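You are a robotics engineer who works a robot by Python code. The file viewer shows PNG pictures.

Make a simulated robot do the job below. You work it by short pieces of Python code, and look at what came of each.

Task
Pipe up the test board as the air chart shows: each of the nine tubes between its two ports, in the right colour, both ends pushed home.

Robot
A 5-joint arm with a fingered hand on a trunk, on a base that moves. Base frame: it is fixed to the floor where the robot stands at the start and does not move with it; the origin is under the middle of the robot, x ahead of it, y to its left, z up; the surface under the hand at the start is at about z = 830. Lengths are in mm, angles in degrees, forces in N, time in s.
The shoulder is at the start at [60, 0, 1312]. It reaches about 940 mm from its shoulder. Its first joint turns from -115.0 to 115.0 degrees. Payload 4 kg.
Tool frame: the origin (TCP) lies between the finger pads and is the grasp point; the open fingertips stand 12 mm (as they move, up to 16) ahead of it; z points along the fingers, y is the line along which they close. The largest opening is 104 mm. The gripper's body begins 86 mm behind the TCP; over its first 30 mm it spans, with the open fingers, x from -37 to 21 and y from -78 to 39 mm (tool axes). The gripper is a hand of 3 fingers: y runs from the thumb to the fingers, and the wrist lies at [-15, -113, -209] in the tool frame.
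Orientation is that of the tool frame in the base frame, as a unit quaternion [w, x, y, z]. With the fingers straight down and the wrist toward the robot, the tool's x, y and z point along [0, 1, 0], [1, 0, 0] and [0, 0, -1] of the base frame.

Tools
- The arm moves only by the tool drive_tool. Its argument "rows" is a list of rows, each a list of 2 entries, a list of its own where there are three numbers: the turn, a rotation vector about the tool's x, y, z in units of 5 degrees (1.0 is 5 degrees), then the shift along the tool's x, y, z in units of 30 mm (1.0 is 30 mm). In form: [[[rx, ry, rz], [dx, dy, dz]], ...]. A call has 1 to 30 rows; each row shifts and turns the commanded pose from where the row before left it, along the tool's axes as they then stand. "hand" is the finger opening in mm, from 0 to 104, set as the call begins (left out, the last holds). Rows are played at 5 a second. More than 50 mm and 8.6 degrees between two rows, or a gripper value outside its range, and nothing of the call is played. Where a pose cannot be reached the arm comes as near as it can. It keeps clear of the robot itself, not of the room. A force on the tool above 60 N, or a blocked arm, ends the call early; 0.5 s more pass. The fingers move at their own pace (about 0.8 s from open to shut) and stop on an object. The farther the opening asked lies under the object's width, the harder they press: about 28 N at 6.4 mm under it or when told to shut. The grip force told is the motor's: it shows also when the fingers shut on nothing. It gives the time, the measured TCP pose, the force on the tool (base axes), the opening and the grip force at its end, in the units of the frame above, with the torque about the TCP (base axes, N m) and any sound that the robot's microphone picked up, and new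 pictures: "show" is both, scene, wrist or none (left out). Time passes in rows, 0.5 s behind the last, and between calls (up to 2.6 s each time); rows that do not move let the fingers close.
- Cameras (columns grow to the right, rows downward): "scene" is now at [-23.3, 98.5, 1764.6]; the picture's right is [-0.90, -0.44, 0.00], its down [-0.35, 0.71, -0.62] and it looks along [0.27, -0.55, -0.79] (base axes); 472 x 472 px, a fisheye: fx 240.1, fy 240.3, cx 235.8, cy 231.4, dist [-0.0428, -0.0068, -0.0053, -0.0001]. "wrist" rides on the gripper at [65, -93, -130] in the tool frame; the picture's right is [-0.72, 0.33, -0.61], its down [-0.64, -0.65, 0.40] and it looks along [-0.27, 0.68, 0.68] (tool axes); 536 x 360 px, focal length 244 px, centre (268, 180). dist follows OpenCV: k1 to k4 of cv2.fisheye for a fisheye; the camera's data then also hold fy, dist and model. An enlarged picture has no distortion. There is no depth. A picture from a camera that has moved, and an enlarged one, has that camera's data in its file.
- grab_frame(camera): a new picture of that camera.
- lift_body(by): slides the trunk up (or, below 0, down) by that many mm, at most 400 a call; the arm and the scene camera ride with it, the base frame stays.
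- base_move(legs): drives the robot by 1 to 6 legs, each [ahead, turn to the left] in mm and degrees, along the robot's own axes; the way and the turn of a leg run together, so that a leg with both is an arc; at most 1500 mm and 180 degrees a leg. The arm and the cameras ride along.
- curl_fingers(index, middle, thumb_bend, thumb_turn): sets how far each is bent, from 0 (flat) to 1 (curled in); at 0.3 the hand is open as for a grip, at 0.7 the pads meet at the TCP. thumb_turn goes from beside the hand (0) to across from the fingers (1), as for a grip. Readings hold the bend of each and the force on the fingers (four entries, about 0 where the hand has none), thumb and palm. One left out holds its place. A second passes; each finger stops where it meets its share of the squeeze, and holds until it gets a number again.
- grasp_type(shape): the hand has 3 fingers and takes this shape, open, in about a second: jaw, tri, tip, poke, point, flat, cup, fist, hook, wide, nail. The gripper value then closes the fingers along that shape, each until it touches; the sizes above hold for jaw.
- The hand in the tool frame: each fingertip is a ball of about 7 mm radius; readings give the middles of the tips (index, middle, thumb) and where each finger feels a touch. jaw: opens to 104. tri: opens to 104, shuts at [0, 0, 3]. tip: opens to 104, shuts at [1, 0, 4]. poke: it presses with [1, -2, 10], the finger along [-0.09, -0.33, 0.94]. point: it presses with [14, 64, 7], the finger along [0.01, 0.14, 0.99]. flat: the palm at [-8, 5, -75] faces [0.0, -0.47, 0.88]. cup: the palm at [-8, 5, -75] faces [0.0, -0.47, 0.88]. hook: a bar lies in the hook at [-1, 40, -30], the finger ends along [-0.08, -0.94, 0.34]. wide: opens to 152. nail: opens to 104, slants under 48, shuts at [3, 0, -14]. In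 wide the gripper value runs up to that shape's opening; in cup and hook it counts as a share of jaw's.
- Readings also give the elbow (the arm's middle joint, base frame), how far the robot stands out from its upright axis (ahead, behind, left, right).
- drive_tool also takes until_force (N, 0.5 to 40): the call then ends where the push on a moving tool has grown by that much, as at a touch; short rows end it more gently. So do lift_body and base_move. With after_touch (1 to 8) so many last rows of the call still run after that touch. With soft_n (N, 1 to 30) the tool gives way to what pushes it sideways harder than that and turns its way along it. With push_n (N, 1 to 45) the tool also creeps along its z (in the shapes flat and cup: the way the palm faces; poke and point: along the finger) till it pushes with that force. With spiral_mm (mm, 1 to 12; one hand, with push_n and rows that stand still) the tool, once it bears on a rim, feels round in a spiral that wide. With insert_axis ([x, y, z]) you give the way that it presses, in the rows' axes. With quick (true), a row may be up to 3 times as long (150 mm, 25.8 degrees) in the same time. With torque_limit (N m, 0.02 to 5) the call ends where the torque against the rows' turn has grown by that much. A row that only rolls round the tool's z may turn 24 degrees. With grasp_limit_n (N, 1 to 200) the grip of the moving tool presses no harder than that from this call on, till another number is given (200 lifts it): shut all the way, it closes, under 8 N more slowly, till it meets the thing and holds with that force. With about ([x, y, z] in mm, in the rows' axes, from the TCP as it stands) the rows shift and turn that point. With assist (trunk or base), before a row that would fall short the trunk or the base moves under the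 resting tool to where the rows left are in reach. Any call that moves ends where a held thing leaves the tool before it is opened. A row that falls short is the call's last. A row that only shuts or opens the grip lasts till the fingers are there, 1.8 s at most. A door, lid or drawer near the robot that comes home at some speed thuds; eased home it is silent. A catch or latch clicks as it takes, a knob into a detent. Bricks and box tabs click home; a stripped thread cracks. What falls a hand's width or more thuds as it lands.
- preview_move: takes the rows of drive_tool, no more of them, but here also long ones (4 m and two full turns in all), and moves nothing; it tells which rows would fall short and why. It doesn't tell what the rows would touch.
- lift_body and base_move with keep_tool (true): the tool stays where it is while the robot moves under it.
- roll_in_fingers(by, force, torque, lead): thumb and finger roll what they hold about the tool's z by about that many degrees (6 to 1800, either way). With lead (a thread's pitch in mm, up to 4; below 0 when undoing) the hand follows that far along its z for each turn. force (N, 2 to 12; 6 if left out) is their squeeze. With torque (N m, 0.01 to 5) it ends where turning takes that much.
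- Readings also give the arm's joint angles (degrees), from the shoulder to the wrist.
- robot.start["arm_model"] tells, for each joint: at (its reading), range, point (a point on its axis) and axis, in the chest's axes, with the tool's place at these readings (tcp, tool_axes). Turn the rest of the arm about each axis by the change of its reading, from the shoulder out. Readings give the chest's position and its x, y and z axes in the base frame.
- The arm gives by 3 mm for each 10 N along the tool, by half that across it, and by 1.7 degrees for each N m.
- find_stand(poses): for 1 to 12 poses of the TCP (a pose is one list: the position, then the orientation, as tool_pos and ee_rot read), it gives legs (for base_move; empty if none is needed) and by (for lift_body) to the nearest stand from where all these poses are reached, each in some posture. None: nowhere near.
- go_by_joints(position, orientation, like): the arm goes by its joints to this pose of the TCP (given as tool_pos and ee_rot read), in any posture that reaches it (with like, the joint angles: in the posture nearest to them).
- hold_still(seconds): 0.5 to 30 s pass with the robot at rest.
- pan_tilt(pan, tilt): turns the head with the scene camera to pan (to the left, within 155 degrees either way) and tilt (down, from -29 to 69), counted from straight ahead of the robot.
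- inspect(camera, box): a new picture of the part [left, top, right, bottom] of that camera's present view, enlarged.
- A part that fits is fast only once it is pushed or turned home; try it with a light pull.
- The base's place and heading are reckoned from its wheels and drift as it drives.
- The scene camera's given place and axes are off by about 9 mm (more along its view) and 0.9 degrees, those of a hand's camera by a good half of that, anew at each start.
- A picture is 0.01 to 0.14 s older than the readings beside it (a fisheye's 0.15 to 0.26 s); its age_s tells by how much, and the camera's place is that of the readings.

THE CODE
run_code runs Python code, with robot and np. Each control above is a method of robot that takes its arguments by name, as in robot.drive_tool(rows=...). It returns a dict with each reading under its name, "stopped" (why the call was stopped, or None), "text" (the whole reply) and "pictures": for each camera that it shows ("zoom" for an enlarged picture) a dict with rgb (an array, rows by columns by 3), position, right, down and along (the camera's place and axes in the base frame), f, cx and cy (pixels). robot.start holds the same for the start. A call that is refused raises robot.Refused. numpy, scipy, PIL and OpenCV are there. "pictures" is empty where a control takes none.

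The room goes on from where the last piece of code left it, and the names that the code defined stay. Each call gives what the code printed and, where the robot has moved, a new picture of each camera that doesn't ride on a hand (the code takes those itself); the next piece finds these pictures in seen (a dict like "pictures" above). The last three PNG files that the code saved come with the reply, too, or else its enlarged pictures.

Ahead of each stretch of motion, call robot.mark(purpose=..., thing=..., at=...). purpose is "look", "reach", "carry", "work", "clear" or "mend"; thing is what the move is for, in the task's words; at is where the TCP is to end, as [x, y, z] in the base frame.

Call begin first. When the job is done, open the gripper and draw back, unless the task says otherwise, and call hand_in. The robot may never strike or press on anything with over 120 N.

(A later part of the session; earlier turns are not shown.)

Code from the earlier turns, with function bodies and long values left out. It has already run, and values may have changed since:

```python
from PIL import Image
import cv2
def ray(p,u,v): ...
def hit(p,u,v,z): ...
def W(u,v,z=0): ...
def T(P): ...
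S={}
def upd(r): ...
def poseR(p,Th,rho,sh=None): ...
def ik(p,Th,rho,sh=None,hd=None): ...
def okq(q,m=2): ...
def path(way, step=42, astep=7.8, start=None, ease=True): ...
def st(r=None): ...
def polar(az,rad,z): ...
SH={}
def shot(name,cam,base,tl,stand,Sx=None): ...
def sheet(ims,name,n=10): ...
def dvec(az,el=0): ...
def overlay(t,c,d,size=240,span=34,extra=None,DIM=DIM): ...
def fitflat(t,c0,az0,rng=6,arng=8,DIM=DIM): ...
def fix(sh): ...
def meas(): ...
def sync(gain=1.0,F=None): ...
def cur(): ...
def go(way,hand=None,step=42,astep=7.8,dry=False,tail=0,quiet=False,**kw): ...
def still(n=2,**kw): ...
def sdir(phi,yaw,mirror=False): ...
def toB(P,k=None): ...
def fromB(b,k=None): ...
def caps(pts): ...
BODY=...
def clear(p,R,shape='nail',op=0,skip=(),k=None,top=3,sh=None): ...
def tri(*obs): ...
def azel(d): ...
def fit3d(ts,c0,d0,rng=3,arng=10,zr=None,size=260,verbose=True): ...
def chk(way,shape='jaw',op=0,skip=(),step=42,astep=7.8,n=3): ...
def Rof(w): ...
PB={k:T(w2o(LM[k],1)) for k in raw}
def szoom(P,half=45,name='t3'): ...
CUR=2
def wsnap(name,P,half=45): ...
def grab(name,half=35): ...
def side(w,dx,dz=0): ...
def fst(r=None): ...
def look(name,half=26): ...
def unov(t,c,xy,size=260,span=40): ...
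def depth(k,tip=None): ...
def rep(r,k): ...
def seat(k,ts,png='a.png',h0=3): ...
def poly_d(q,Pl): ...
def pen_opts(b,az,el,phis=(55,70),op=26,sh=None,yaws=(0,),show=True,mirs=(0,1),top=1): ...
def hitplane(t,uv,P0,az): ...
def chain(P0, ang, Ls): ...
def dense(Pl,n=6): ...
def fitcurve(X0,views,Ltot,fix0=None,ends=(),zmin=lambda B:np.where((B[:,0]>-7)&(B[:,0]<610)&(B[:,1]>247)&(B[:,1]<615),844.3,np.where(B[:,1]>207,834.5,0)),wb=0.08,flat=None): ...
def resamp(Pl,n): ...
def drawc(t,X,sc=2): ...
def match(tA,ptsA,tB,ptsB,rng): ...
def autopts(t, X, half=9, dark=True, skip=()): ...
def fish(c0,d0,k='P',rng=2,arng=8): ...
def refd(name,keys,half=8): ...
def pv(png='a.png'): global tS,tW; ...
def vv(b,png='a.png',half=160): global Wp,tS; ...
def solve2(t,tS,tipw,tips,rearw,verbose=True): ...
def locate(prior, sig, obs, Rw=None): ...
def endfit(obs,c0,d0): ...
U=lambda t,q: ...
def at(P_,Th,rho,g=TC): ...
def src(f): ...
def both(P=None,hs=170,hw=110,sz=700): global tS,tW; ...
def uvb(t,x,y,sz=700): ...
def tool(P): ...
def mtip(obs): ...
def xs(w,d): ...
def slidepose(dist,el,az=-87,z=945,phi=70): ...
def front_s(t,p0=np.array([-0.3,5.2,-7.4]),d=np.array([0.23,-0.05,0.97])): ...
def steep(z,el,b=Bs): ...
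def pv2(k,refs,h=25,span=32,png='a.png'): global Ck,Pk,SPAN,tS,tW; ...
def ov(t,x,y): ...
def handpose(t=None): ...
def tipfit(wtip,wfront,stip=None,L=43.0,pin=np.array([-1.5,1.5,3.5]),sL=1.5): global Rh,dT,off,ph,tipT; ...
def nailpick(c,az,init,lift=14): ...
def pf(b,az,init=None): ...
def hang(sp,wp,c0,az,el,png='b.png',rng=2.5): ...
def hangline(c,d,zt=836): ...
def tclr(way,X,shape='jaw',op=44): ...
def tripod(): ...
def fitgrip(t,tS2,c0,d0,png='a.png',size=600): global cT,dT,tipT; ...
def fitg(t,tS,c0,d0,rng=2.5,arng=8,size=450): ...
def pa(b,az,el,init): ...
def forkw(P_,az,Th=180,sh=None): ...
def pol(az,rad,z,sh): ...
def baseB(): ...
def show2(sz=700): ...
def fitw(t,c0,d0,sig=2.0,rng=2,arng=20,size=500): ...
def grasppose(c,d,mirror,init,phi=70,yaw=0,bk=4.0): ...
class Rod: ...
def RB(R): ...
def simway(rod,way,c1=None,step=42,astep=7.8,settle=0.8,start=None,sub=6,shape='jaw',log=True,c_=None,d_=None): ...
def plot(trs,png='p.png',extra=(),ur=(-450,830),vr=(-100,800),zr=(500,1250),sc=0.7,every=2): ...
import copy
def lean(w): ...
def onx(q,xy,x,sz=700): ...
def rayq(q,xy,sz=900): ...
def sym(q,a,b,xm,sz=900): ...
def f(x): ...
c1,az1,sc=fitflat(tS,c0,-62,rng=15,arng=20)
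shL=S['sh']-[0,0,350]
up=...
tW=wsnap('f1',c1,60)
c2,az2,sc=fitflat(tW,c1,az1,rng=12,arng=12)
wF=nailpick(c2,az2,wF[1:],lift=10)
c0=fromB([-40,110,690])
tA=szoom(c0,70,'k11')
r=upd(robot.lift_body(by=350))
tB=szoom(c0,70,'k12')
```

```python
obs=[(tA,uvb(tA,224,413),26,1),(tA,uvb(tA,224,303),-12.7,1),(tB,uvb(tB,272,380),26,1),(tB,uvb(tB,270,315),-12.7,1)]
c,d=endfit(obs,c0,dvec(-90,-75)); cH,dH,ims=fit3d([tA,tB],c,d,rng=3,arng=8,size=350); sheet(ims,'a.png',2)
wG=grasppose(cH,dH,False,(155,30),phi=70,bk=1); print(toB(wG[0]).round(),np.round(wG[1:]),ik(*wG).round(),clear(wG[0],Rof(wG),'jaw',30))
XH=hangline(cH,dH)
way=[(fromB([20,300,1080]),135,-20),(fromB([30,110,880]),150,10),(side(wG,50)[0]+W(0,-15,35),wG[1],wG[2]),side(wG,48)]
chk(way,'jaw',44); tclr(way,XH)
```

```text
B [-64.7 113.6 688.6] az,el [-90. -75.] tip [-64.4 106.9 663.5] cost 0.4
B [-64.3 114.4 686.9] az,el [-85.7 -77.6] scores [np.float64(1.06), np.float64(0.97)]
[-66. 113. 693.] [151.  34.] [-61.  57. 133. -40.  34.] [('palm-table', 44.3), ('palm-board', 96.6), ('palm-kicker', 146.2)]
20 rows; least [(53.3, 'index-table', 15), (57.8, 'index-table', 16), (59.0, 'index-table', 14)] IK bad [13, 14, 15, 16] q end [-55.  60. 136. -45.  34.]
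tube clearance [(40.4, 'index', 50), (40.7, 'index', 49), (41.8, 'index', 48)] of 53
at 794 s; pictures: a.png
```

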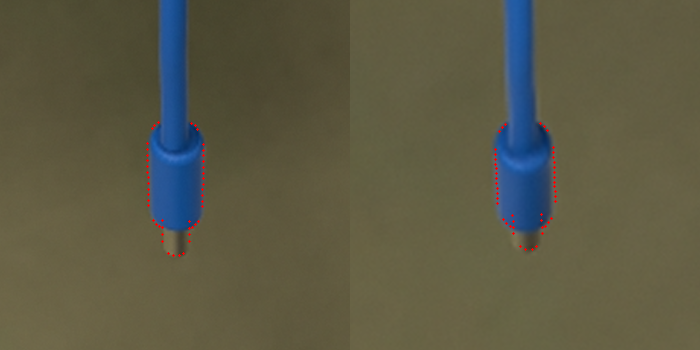

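```python
way=[(fromB([0,300,1080]),140,-20),(fromB([10,130,900]),170,10),(side(wG,50)[0]+W(0,-5,45),wG[1]+8,wG[2]),side(wG,46)]
chk(way,'jaw',44); tclr(way,XH)
robot.mark(purpose='reach',thing='blue tube end for 4A',at=[float(x) for x in wG[0]])
r=upd(robot.grasp_type(shape='jaw'))
r=go(way,hand=44,step=45)
tW=wsnap('k10',cH,45); c,d,sc,im=fitw(tW,cH,dH,sig=3,rng=4,arng=12); print(T(c-cH).round(1),azel(d),sc); sheet([im],'a.png',1)
```

```text
19 rows; least [(32.4, 'index-table', 14), (41.0, 'index-table', 15), (42.6, 'index-table', 13)] IK bad [] q end [-55.  60. 136. -45.  34.]
tube clearance [(40.8, 'index', 48), (41.2, 'index', 47), (41.3, 'index', 49)] of 51
t 799.9 uvz [-6.000e-01  1.120e+02  6.803e+02] Th 150.9 rho 34.0 off -0.07 F [ 0.  -0.1  0. ] gap 43.3 grip 0.1 sh [  65. -232. 1111.] hd 40.3 q [-55.1  60.  135.8 -44.9  33.9] None
  err [-0.7 -0.8  0.6] 0.32 deg ff [0.1 0.  0.  0.1 0.  0. ] 
[ 0.5 -0.8 -3.3] (np.float64(-87.74350978601585), np.float64(-81.50871228798846)) 0.9128301634558158
at 800 s; pictures: scene, a.png
```

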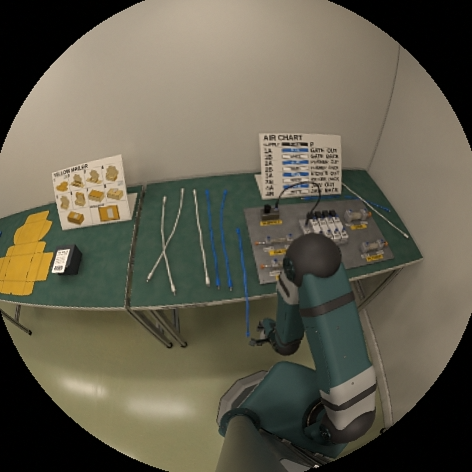

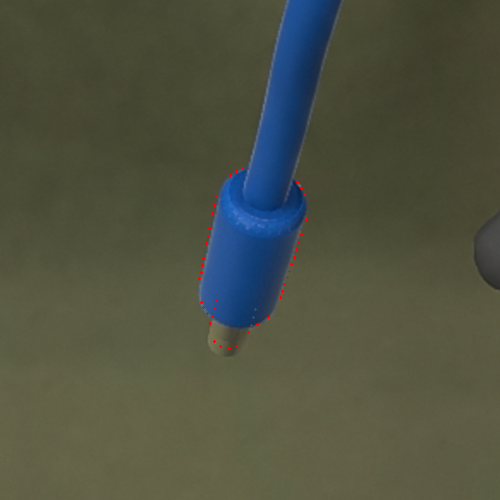

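```python
c,d,ims=fit3d([tW,tA,tB],cH,dH,rng=2,arng=5,size=300); print(T(c-cH).round(1))
c2,d2,sc,im=fitw(tW,c,d,sig=0.8,rng=1.5,arng=3,size=300); print(T(c2-c).round(1),azel(d2),sc); sheet(ims+[im],'a.png',4)
cH,dH=c2,d
GG=np.array([-2.0,0.0,3.8])
wG=grasppose(cH,dH,False,wG[1:],phi=72,bk=1)
r=go([wG],step=20,hand=30)
r=upd(robot.curl_fingers(index=0.685,middle=0.695,thumb_bend=0.63)); fst(r)
t,tS2=look('g1',32); sheet([overlay(x,GG+[0,0,3],None,600,36) for x in (t,tS2)],'b.png',2)
```

```text
B [-63.5 116.9 679.6] az,el [-67.4 -82.6] scores [np.float64(0.9), np.float64(0.92), np.float64(0.94)]
[ 1.   2.4 -7.3]
[-0.3 -1.3 -1. ] (np.float64(-89.8420889513932), np.float64(-77.22336807713579)) 1.0658801271680611
t 801.1 uvz [-40.9 128.7 685.6] Th 146.9 rho 26.3 off -0.13 F [-0.6 -0.3  0.7] gap 29.1 grip 0.2 sh [  65. -232. 1111.] hd 40.3 q [-61.4  59.7 133.6 -46.4  26.2] None
  err [ 0.1 -0.9  1.9] 0.20 deg ff [0.  0.  0.1 0.  0.  0.1] 
t 802.3 bend [0.68, 0.69, 0.63, 1.0] tips [[5.4, 8.4, 3.8], [-10.6, 9.0, 4.2], [1.0, -16.5, 2.7]] ff [0.0, 0.0, 0.1, 0.0] gap 11.6 grip 0.1 ('', None)
at 802 s; pictures: scene, a.png, b.png
```

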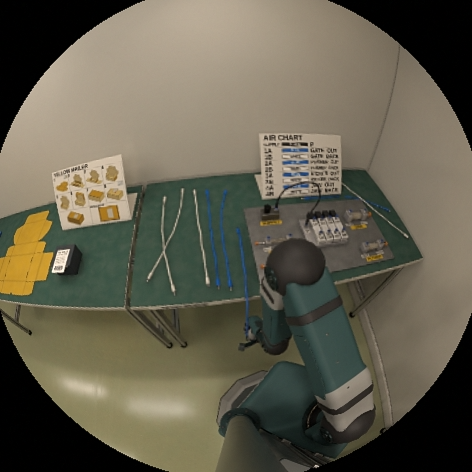

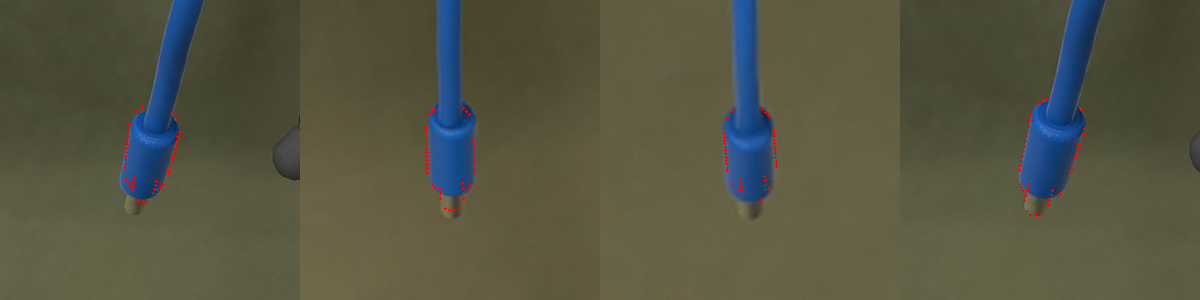

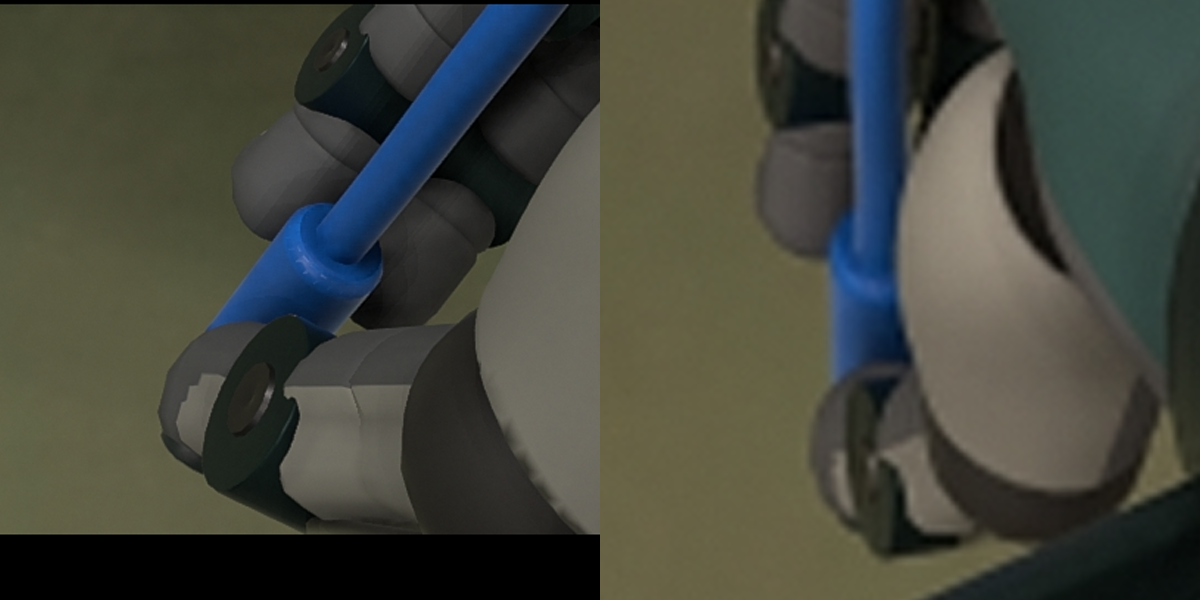

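```python
c,d,ims=fitg(t,tS2,np.array([-3,-2,10.]),sdir(72,0,False),rng=3,arng=8,size=600); sheet(ims,'a.png',2)
```

```text
c [ 0.7 -1.5  2. ] d [-0.35  0.19  0.92] tip [-8.3  3.5 25.9] shift [-0.5 -0.6] dist [10.9 13.4 14.9] along [ 1.9  7.9 -2.4] sc 1.62
at 802 s; pictures: a.png
```

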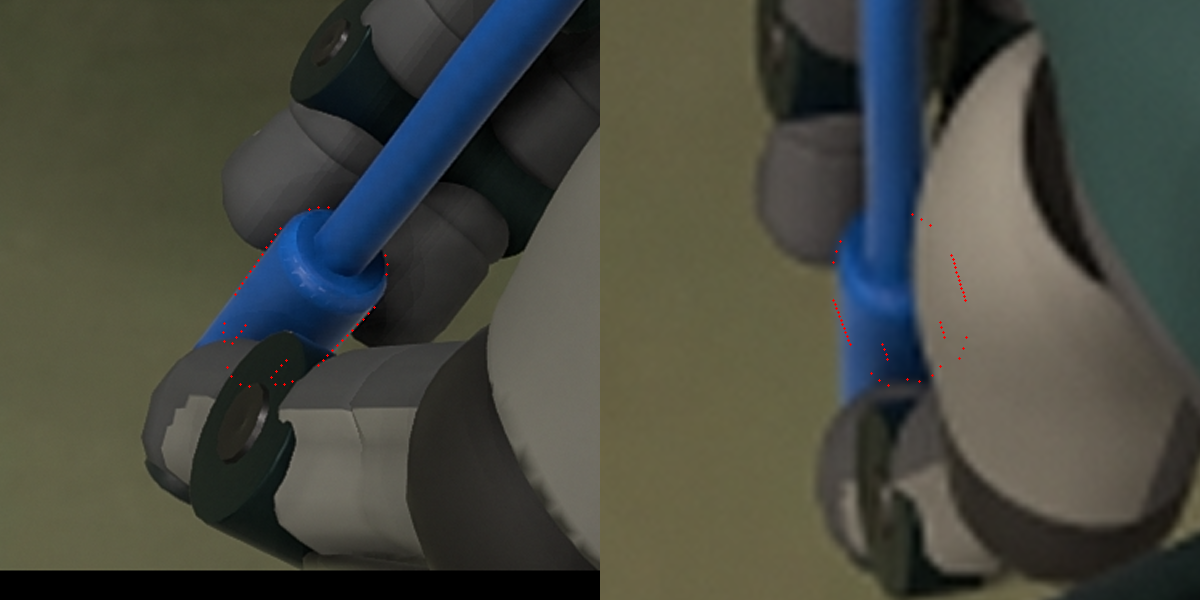

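```python
C_=GG+[0,0,3]
uo=lambda t_,x,y:unov(t_,C_,(x%600,y),600,36)
Pr,e=tri((t,uo(t,333,247)),(tS2,uo(tS2,873,268))); print('rear',Pr.round(1),e)
def plane(t_,a,b): n=np.cross(ray(t_,*uo(t_,*a)),ray(t_,*uo(t_,*b))); return n/np.linalg.norm(n)
d=np.cross(plane(t,(333,247),(272,332)),plane(tS2,(873,268),(873,370))); d*=np.sign(d[2])/np.linalg.norm(d); c=Pr+12.7*d; print(d.round(2),c.round(1))
v=S['fingertips']-c; print(np.linalg.norm(v-np.outer(v@d,d),axis=1).round(1),(v@d).round(1))
print('expected',tool(cH).round(1),(meas()[1].T@dH).round(2), t['position'].round(),tS2['position'].round())
sheet([overlay(x,c,d,600,36) for x in (t,tS2)],'a.png',2)
```

```text
rear [  6.3  -4.4 -11.3] [0.3, 0.3]
[-0.19 -0.55  0.82] [  3.9 -11.3  -1. ]
[19.1 25.2  2.8] [-7.2 -4.2  6.4]
expected [-2.6  1.2  6.1] [-0.31  0.    0.95] [  63.  -88. -124.] [ 265. -338. -820.]
at 802 s; pictures: a.png
```

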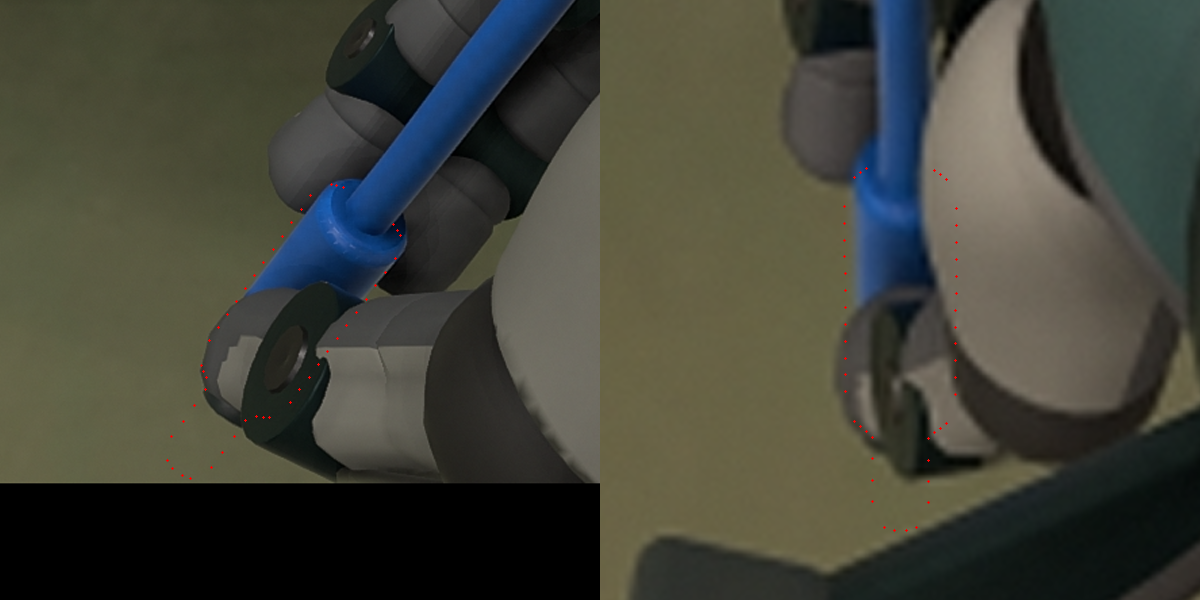

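```python
r=upd(robot.curl_fingers(thumb_bend=0.705)); fst(r)
t=grab('g2',32)
r=upd(robot.hold_still(seconds=1.5)); fst(r)
t2=grab('g3',32)
sheet([overlay(x,C_,None,600,30) for x in (t,t2)],'a.png',2)
```

```text
t 803.4 bend [0.67, 0.67, 0.7, 1.0] tips [[5.9, 10.4, 4.2], [-10.9, 10.4, 5.5], [1.4, -7.1, 3.1]] ff [3.0, 6.2, 6.2, 0.1] gap 3.0 grip 7.3 ([[2.5, 7.2, 2.6], [-7.0, 6.7, 6.0], [-1.4, -1.7, 4.8]], None)
t 805.0 bend [0.68, 0.69, 0.68, 1.0] tips [[5.9, 10.4, 4.2], [-12.2, 8.9, 4.4], [-2.0, -8.9, 1.9]] ff [0.1, 4.5, 4.7, 0.1] gap 5.9 grip 5.1 ([None, [-9.0, 5.8, 3.7], [-3.2, -2.9, 2.7]], None)
at 805 s; pictures: scene, a.png
```

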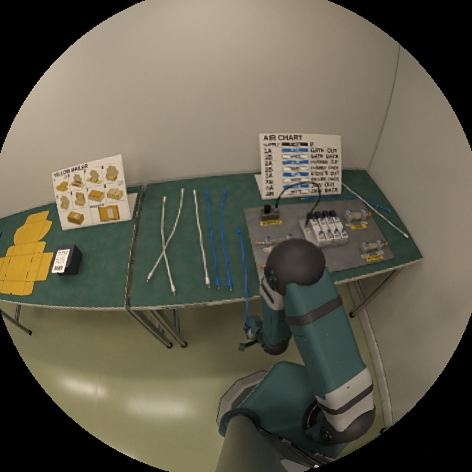

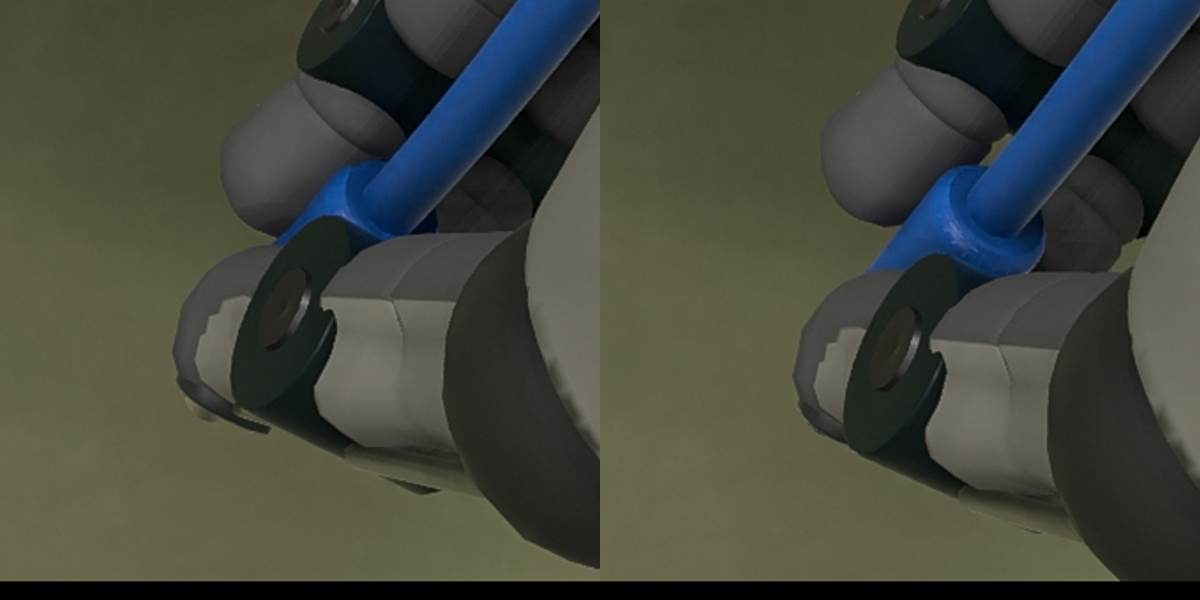

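```python
def tch(r):
    P_=r.get('touch'); fst(r)
    if P_ and all(p is not None for p in P_):
        A=np.array(P_); F_=S['fingertips']; n=(A-F_)/np.linalg.norm(A-F_,axis=1)[:,None]; cs=A+5.6*n; print('   axis pts',cs.round(1).tolist())
r=upd(robot.hold_still(seconds=0.5)); tch(r)
r=upd(robot.curl_fingers(index=0.71)); tch(r)
t=grab('g2',32)
r=upd(robot.hold_still(seconds=1.5)); tch(r)
t2=grab('g3',32)
sheet([overlay(x,C_,None,600,30) for x in (t,t2)],'a.png',2)
```

```text
t 805.5 bend [0.68, 0.69, 0.68, 1.0] tips [[5.9, 10.4, 4.2], [-12.2, 8.9, 4.4], [-2.0, -8.9, 1.9]] ff [0.1, 4.5, 4.6, 0.1] gap 5.9 grip 4.4 ([None, [-9.4, 5.6, 3.8], [-3.5, -2.9, 2.8]], None)
t 806.6 bend [0.71, 0.69, 0.7, 1.0] tips [[5.8, 2.8, 1.8], [-10.7, 9.2, 4.7], [-2.3, -11.0, 4.0]] ff [4.8, 6.3, 7.4, 0.0] gap 0.8 grip 8.7 ([[2.5, 3.4, 1.1], [-8.1, 6.2, 5.0], [-2.8, -4.7, 3.9]], None)
   axis pts [[-2.9, 4.4, -0.0], [-4.4, 2.0, 5.4], [-3.2, 0.9, 3.8]]
t 809.1 bend [0.72, 0.69, 0.7, 1.0] tips [[5.8, 2.8, 1.8], [-10.5, 8.6, 2.6], [-2.3, -11.0, 4.0]] ff [4.1, 6.4, 7.4, 0.0] gap 0.0 grip 8.9 ([[1.9, 3.1, 0.6], [-7.5, 5.1, 3.8], [-3.6, -4.8, 3.9]], None)
   axis pts [[-3.4, 3.5, -1.0], [-4.0, 1.0, 5.2], [-4.7, 0.7, 3.8]]
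at 810 s; pictures: scene, a.png
```

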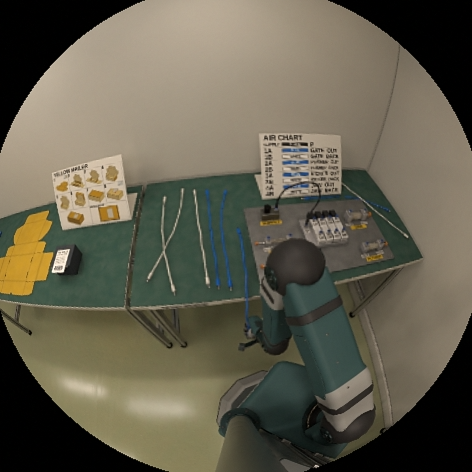

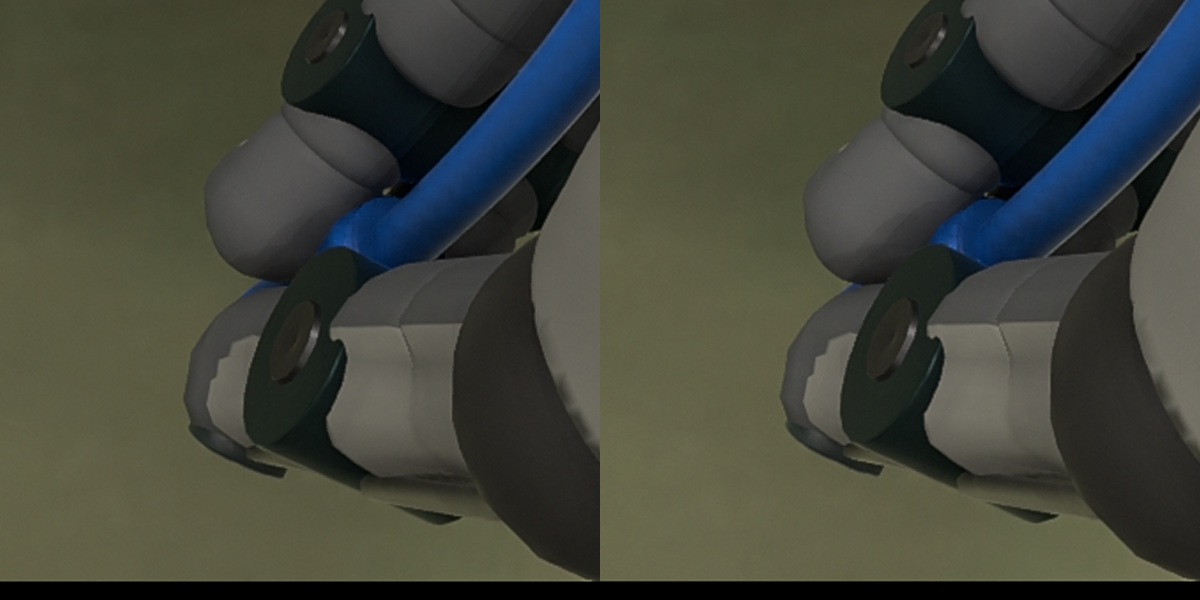

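```python
ims=[cv2.resize(np.asarray(SH[k]['base']['rgb']) if 'base' in SH[k] else np.asarray(fix(SH[k])['base']['rgb']),None,fx=1.5,fy=1.5,interpolation=cv2.INTER_CUBIC) for k in ('g8s','g8w')]
H_=max(i.shape[0] for i in ims); Image.fromarray(np.hstack([np.pad(i,((0,H_-i.shape[0]),(0,0),(0,0))) for i in ims])).save('a.png')
def simfree(rod,pts,dirs,dur=1.0,c1=None,log=True):
    tr=[]
    for i in range(1,len(pts)):
        n=int(dur/0.033)
        for k in range(1,n+1):
            a=k/n; c=np.array(pts[i-1])*(1-a)+np.array(pts[i])*a; d=None
            if dirs is not None: d=np.array(dirs[i-1])*(1-a)+np.array(dirs[i])*a; d/=np.linalg.norm(d)
            rod.step(c,d,c1,None if c1 is None else np.array([0,0,-1.]),h=0.033,it=2,damp=2)
        tr.append((c,rod.x.copy(),rod.M))
        if log: e=rod.x[0]-rod.x[1]; print(c.round(),'end',*rod.end(),'M',None if rod.M is None else (rod.M/1000).round(0),'stem',(e/np.linalg.norm(e)).round(2),'top',rod.x[:,2].max().round())
    return tr
r_=Rod([(-35,107,724),(-35,207,835),(-35,545,837.5)],Lg=110,me=30); dn_=[0,0,-1.]
tr=simfree(r_,[(-35,107,724),(-35,107,724),(-15,150,900),(30,320,960),(95,490,960),(120,551,935),(120,551,935),(120,551,935)],[[0,-.6,-.8]]*2+[[0,-.3,-.95]]+[dn_]*5); plot(tr,'p.png',every=1)
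```

```text
[-35. 107. 724.] end [-35. 532. 837.] [90.  3.] M [ 4.  0. -0.] stem [-0.   -0.59 -0.8 ] top 842.0
[-15. 150. 900.] end [-33. 584. 837.] [87.  3.] M [-34.  -3.   1.] stem [ 0.   -0.35 -0.94] top 938.0
[ 30. 320. 960.] end [-19. 591. 837.] [69.  4.] M [ -7. -31.  -0.] stem [ 0.05 -0.01 -1.  ] top 1010.0
[ 95. 490. 960.] end [-19. 592. 837.] [65.  4.] M [ 24. -21.   0.] stem [ 0.03  0.04 -1.  ] top 1013.0
[120. 551. 935.] end [-53. 596. 837.] [98.  4.] M [29. -7.  0.] stem [ 0.01  0.05 -1.  ] top 990.0
[120. 551. 935.] end [-59. 595. 837.] [103.   4.] M [29. -6.  0.] stem [ 0.01  0.05 -1.  ] top 990.0
[120. 551. 935.] end [-60. 595. 837.] [104.   4.] M [29. -5.  0.] stem [ 0.01  0.05 -1.  ] top 990.0
at 810 s; pictures: a.png, p.png
```

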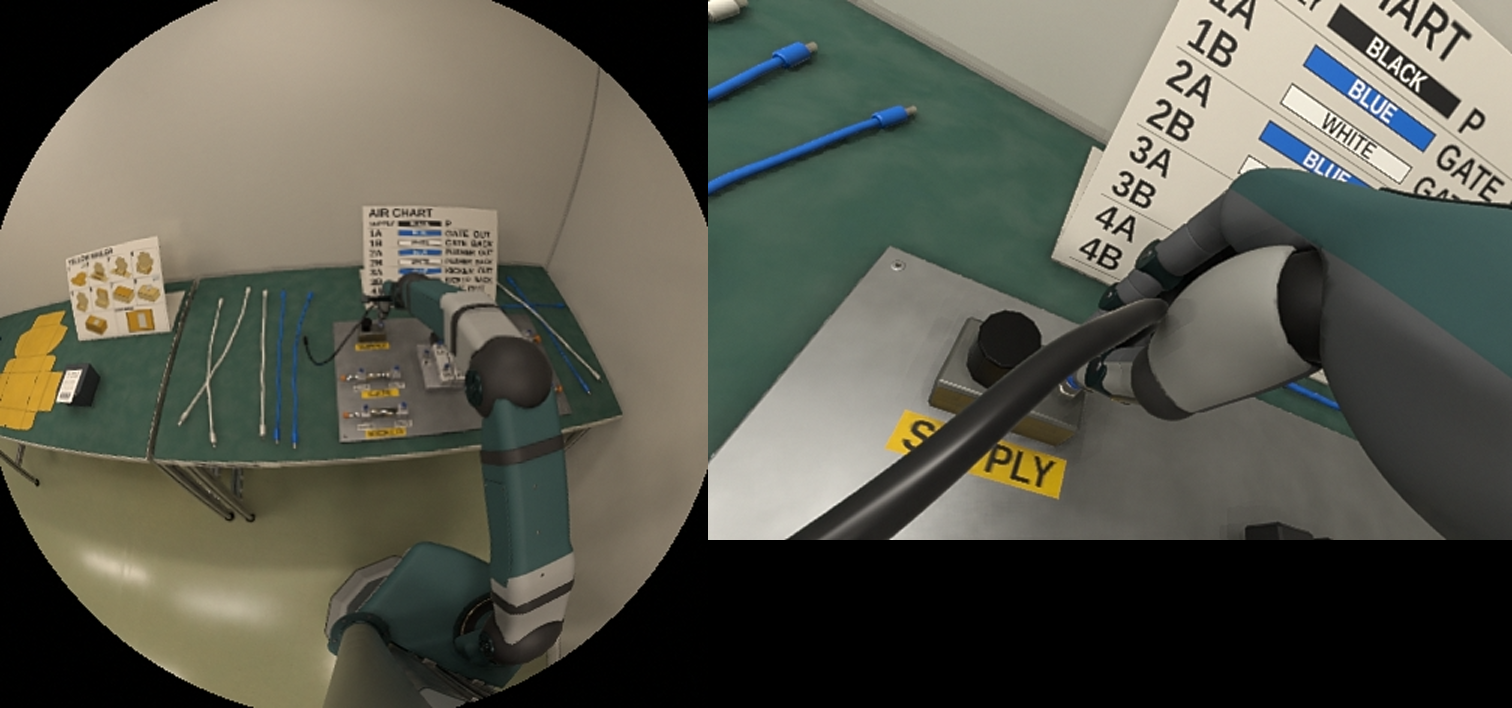

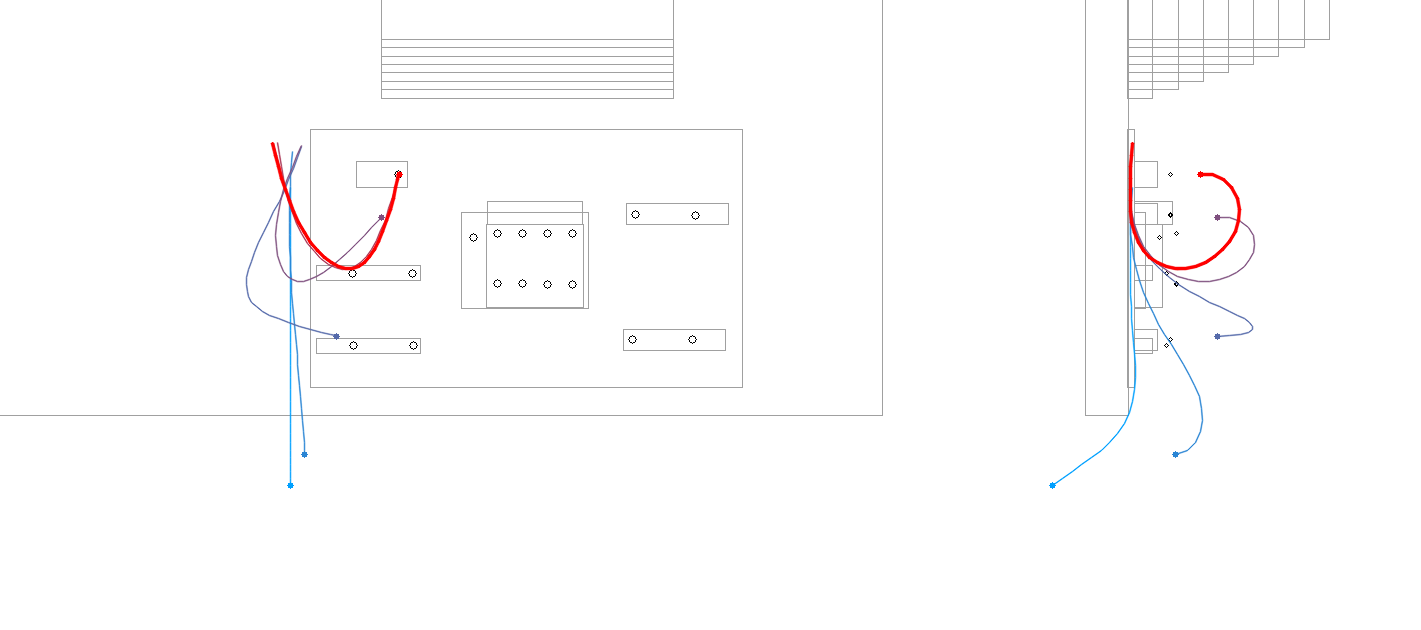

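```python
PAIRS=[('1A','GO'),('1B','GB'),('2A','PO'),('2B','PB'),('3A','KO'),('3B','KB'),('4A','JO'),('4B','JB')]
def arch(a,b,h=13):
    A=np.array(PB[a])+[0,0,h]; B_=np.array(PB[b])+[0,0,13]; s=np.linspace(0,np.pi,15); D=np.linalg.norm(A-B_); H=np.sqrt(max(238**2-(D/2)**2,1))*0.9
    X=A+(B_-A)*((1-np.cos(s))/2)[:,None]+np.outer(np.sin(s),[0,-3,H]); return Rod(X,Lg=110,me=30),A,B_
dn_=np.array([0,0,-1.])
for a,b in PAIRS:
    r_,A,B_=arch(a,b,35)
    for i in range(60): r_.step(A,dn_,B_,dn_,h=0.05,it=2,damp=6)
    top=r_.x[r_.x[:,2].argmax()]; out=[a,b,'clamped M',(r_.M/1000).round(0),'apex',top.round(0)]
    for i in range(80): r_.step(A,None,B_,dn_,h=0.05,it=2,damp=6)
    e=r_.x[0]-r_.x[1]; print(*out,'pinned stem',(e/np.linalg.norm(e)).round(2),'apex',r_.x[r_.x[:,2].argmax()].round(0))
```

```text
1A GO clamped M [0. 6. 0.] apex [ 196.  408. 1109.] pinned stem [-0.57  0.64  0.51] apex [163. 347. 960.]
1B GB clamped M [0. 0. 0.] apex [ 153.  400. 1099.] pinned stem [0.13 0.84 0.52] apex [260. 394. 935.]
2A PO clamped M [ 0. -0.  0.] apex [ 373.  390. 1099.] pinned stem [0.33 0.78 0.53] apex [404. 270. 965.]
2B PB clamped M [1. 3. 0.] apex [ 413.  356. 1088.] pinned stem [0.02 0.63 0.77] apex [508. 284. 946.]
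3A KO clamped M [ 2. -3.  0.] apex [ 237.  387. 1086.] pinned stem [-0.31  0.78  0.54] apex [196. 268. 957.]
3B KB clamped M [ 2. -7.  0.] apex [ 198.  352. 1070.] pinned stem [0.05 0.71 0.7 ] apex [ 90. 280. 937.]
4A JO clamped M [ 9. -6.  0.] apex [ 448.  420. 1104.] pinned stem [-0.19  0.58  0.79] apex [489. 452. 961.]
4B JB clamped M [ 1. -1.  0.] apex [ 457.  441. 1104.] pinned stem [-0.52  0.59  0.62] apex [570. 434. 968.]
at 810 s; pictures: none, as the robot has not moved
```

```python
cT=np.array([-4.2,1.0,5.0]); dT=np.array([-0.2,0,0.98]); dT/=np.linalg.norm(dT); tipT=cT+26*dT
def handspheres2(op=-4):
    f=[('index',caps([((6,5,3),6.5),((6.5,17,-9),8),((7,31,-30),9),((8,24,-79),12)])),('middle',caps([((-11,7,4),6.5),((-11,19,-8),8),((-11.5,32,-30),9),((-12,22,-79),12)])),
       ('thumb',caps([((-1,-11,4),7),((0,-24,-10),9),((0,-38,-38),13),((0,-36,-62),19),((0,-32,-90),20)]))]
    names=[];sp=[]
    for n,l in f+BODY: names+=[n]*len(l); sp+=l
    return names,np.array(sp)
def simway(rod,way,c1=None,step=42,astep=7.8,settle=0.8,start=None,sub=6,log=True,c_=None,d_=None):
    c_=cT if c_ is None else c_; d_=dT if d_ is None else d_
    p0,th0,rh0=cur() if start is None else start; Z,poses=path(way,step,astep,start=np.r_[p0,th0,rh0]); Z=np.r_[[np.r_[p0,th0,rh0]],Z,[Z[-1]]*int(settle/0.2)]
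    names,sp=handspheres2(); tr=[]
    for i in range(1,len(Z)):
        Ms=[]
        for k in range(1,sub+1):
            z=Z[i-1]+(Z[i]-Z[i-1])*k/sub; R=poseR(z[:3],z[3],z[4])[0]; Rb=RB(R); pb=toB(z[:3])
            rod.step(pb+Rb@c_,Rb@d_,c1,None if c1 is None else np.array([0,0,-1.]),np.c_[pb+sp[:,:3]@Rb.T,sp[:,3]],h=0.2/sub,it=2,damp=1.5); Ms.append(Rb.T@rod.M/1000)
        M=np.mean(Ms,0); tr.append((pb.copy(),rod.x.copy(),M))
        if log and (i%log==0 or i==len(Z)-1):
            hc=[((rod.A[c[0]]@rod.x-pb)@Rb).round().tolist() for c in rod.con if c[3]==0]
            print(i,pb.round(0),z[3:].round(),'end',*rod.end(),'pull(x,y)',np.round([-M[1],M[0]]),hc[:1]+hc[1:][-1:])
    return tr
def mkrod(far,edge_u):
    p,R=meas(); c=toB(p+R@cT); d=RB(R)@dT
    r_=Rod([c,c-d*60,(edge_u,195,825),(edge_u,230,845),(far[0],far[1],837.5)],Lg=110,me=30,N=32)
    for i in range(50): r_.step(c,d,h=0.05,it=3,damp=10)
    return r_
b=robot.grab_frame(camera='scene')['pictures']['scene']; shot('k9','scene',b,[],CUR); b=fix(SH['k9'])['base']; print(toB(hit(b,240,231,837)))
rod0=mkrod((-55,485),-60); print(rod0.end())
way=[(fromB([0,120,800]),155,24),(fromB([90,150,900]),155,22)]
chk(way); r_=copy.deepcopy(rod0); tr=simway(r_,way,log=1); plot(tr)
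```

```text
[-40.61002398 495.42639493 837.        ]
(array([-55., 491., 837.]), array([89.,  3.]))
8 rows; least [(38.7, 'palm-table', 2), (40.2, 'index-table', 3), (41.7, 'palm-table', 1)] IK bad [] q end [-38.  16. 139.   1.  22.]
1 [-57. 115. 702.] [149.  26.] end [-54. 503. 837.] [87.  3.] pull(x,y) [ 2. -3.] [[21.0, 11.0, -79.0], [24.0, 15.0, -88.0]]
2 [-39. 115. 737.] [152.  25.] end [-51. 529. 837.] [83.  3.] pull(x,y) [3. 1.] []
3 [-20. 116. 770.] [154.  25.] end [-51. 546. 837.] [80.  3.] pull(x,y) [ 8. 10.] []
4 [  2. 120. 802.] [155.  24.] end [-51. 549. 837.] [79.  3.] pull(x,y) [10. 14.] []
5 [ 25. 126. 833.] [155.  23.] end [-52. 549. 837.] [78.  3.] pull(x,y) [15. 16.] []
6 [ 50. 134. 861.] [155.  23.] end [-52. 549. 837.] [77.  3.] pull(x,y) [20. 19.] []
7 [ 76. 144. 888.] [155.  22.] end [-65. 547. 837.] [93.  3.] pull(x,y) [24. 21.] []
8 [ 90. 150. 900.] [155.  22.] end [-74. 543. 837.] [108.   3.] pull(x,y) [22. 23.] []
9 [ 90. 150. 900.] [155.  22.] end [-75. 543. 837.] [110.   3.] pull(x,y) [21. 24.] []
10 [ 90. 150. 900.] [155.  22.] end [-75. 543. 837.] [110.   3.] pull(x,y) [22. 23.] []
11 [ 90. 150. 900.] [155.  22.] end [-75. 543. 837.] [110.   3.] pull(x,y) [21. 23.] []
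12 [ 90. 150. 900.] [155.  22.] end [-75. 543. 837.] [111.   3.] pull(x,y) [21. 23.] []
at 813 s; pictures: p.png
```

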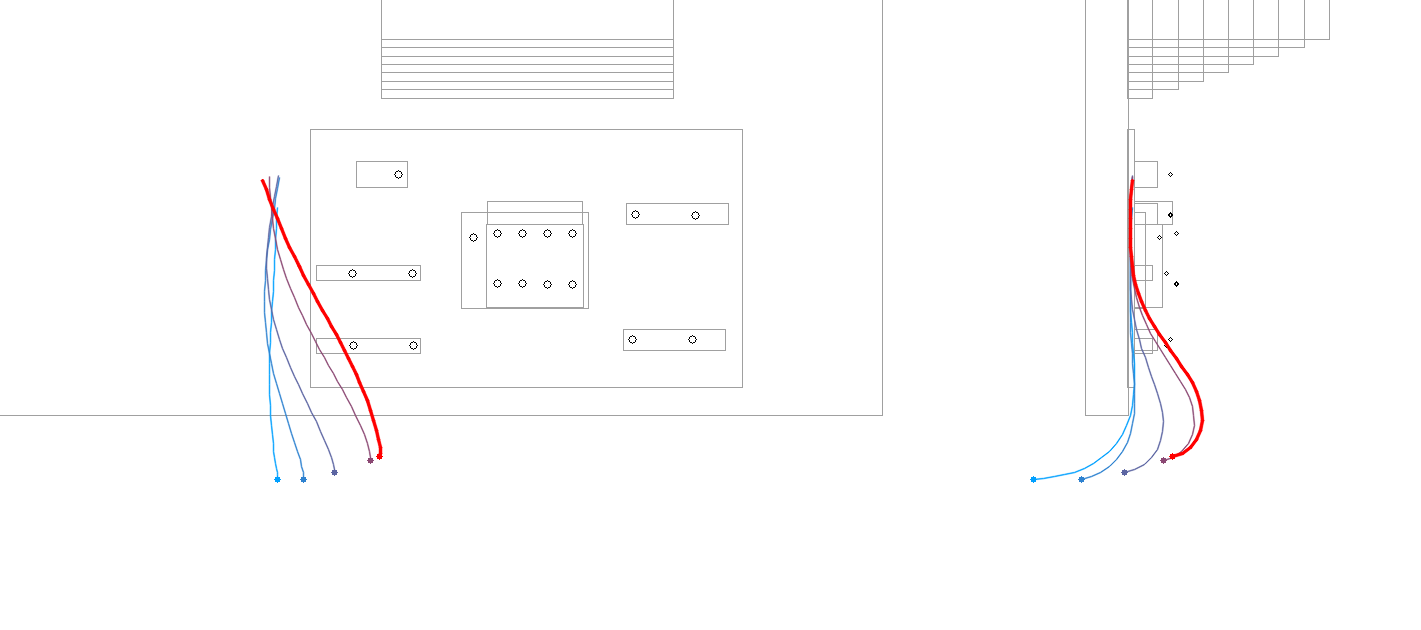

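```python
r=upd(robot.hold_still(seconds=0.5)); tch(r); t0_=grab('g2',32)
robot.mark(purpose='carry',thing='blue tube end to its port',at=[float(x) for x in way[-1][0]])
r=go(way,step=40); tch(r); t1_=grab('g3',32)
ims=[t0_,t1_]
if not r['stopped']:
    r=upd(robot.hold_still(seconds=1.0)); tch(r); ims.append(grab('g4',32))
sheet([overlay(x,C_,None,480,34) for x in ims],'a.png',3)
```

```text
t 816.4 bend [0.65, 0.66, 0.69, 1.0] tips [[6.5, 11.4, 5.2], [-10.4, 10.0, 5.4], [0.2, -7.6, 1.5]] ff [0.4, 4.2, 4.7, 0.0] gap 4.6 grip 4.3 ([[2.4, 8.0, 2.6], [-7.0, 7.6, 5.8], [-1.2, -2.4, 3.8]], None)
   axis pts [[-1.5, 4.8, 0.1], [-2.4, 4.4, 6.3], [-2.5, 2.6, 6.0]]
t 818.9 uvz [113.8 155.8 902.7] Th 155.0 rho 22.3 off -0.22 F [-0.1  0.2 -0.8] gap 2.8 grip 4.8 sh [  65. -232. 1111.] hd 40.3 q [-38.2  15.  138.9   1.   22. ] None
  err [-1.3  0.7  2.8] 0.10 deg ff [2.3 3.6 0.  0.1 4.7 0. ] [[2.7, 3.7, 1.8], [-7.2, 3.4, 2.9], [-2.3, -5.3, 3.8]]
t 818.9 bend [0.7, 0.7, 0.7, 1.0] tips [[7.1, 7.8, 3.2], [-10.9, 7.4, 3.6], [-0.8, -8.2, 3.0]] ff [2.3, 3.6, 4.7, 0.0] gap 2.8 grip 4.8 ([[2.7, 3.7, 1.8], [-7.2, 3.4, 2.9], [-2.3, -5.3, 3.8]], None)
   axis pts [[-1.3, -0.0, 0.5], [-3.4, -0.7, 2.2], [-4.8, -0.5, 5.1]]
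t 819.9 bend [0.7, 0.7, 0.7, 1.0] tips [[7.1, 7.8, 3.2], [-10.9, 7.4, 3.6], [-0.8, -8.2, 3.0]] ff [2.2, 3.5, 4.8, 0.1] gap 2.8 grip 4.9 ([[2.6, 3.7, 1.8], [-6.3, 2.7, 3.4], [-2.3, -6.1, 4.0]], None)
   axis pts [[-1.4, 0.0, 0.5], [-2.4, -1.3, 3.2], [-5.3, -1.9, 6.0]]
at 820 s; pictures: scene, a.png
```

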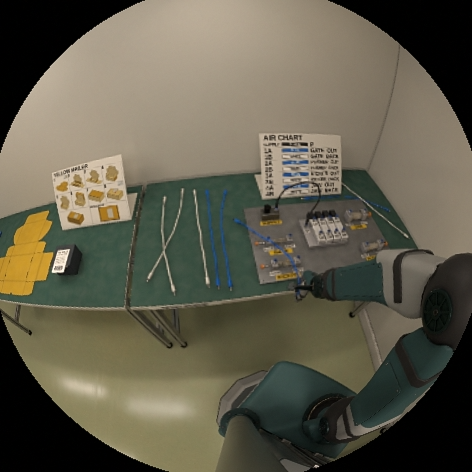

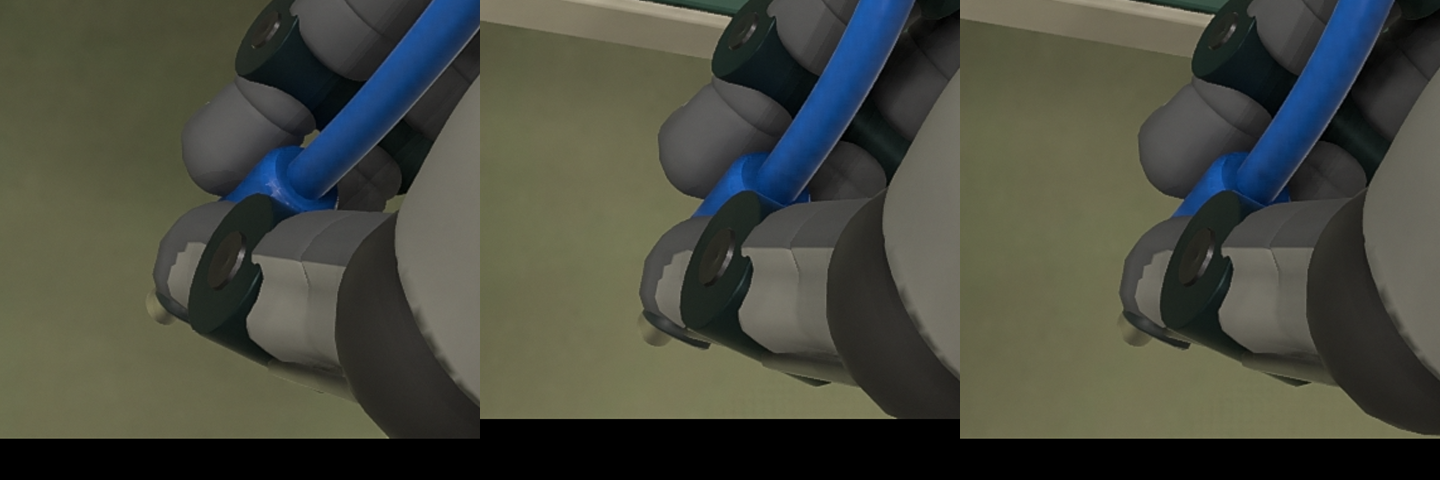

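```python
ims=[]
for i in range(6):
    r=upd(robot.hold_still(seconds=1.0)); fst(r); ims.append(grab('g4',32))
sheet([overlay(x,C_,None,400,30) for x in ims],'a.png',3)
```

```text
t 820.9 bend [0.7, 0.7, 0.7, 1.0] tips [[7.1, 7.8, 3.2], [-10.9, 7.4, 3.6], [-0.8, -8.2, 3.0]] ff [2.4, 3.7, 4.7, 0.0] gap 2.8 grip 5.2 ([[3.2, 3.7, 1.0], [-7.2, 2.8, 2.4], [-2.1, -5.6, 4.1]], None)
t 821.9 bend [0.7, 0.7, 0.7, 1.0] tips [[7.1, 7.8, 3.2], [-10.9, 7.4, 3.6], [-0.8, -8.2, 3.0]] ff [2.4, 3.6, 4.7, 0.0] gap 2.8 grip 5.6 ([[3.2, 3.7, 1.3], [-6.5, 2.8, 3.2], [-1.6, -6.7, 5.0]], None)
t 822.9 bend [0.7, 0.7, 0.7, 1.0] tips [[7.1, 7.8, 3.2], [-10.9, 7.4, 3.6], [-0.8, -8.2, 3.0]] ff [2.4, 3.6, 4.8, 0.0] gap 2.8 grip 5.6 ([[3.1, 4.3, 1.2], [-6.5, 2.8, 3.3], [-2.1, -6.7, 4.5]], None)
t 823.9 bend [0.7, 0.7, 0.7, 1.0] tips [[7.1, 7.8, 3.2], [-10.9, 7.4, 3.6], [-0.8, -8.2, 3.0]] ff [2.5, 3.5, 4.6, 0.0] gap 2.8 grip 5.1 ([[3.4, 4.0, 1.4], [-6.3, 3.1, 3.3], [-1.1, -6.1, 4.2]], None)
t 824.9 bend [0.7, 0.7, 0.7, 1.0] tips [[7.1, 7.8, 3.2], [-10.9, 7.4, 3.6], [-0.8, -8.2, 3.0]] ff [2.5, 3.7, 4.7, 0.0] gap 2.8 grip 5.3 ([[3.0, 4.2, 1.1], [-7.1, 3.2, 2.3], [-1.5, -5.6, 4.1]], None)
t 825.9 bend [0.7, 0.7, 0.7, 1.0] tips [[6.7, 8.3, 3.0], [-10.9, 7.4, 3.6], [-0.8, -8.2, 3.0]] ff [2.5, 3.7, 4.7, 0.0] gap 2.8 grip 5.7 ([[3.2, 4.0, 1.5], [-6.5, 3.1, 3.1], [-2.4, -6.2, 3.7]], None)
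at 826 s; pictures: scene, a.png
```

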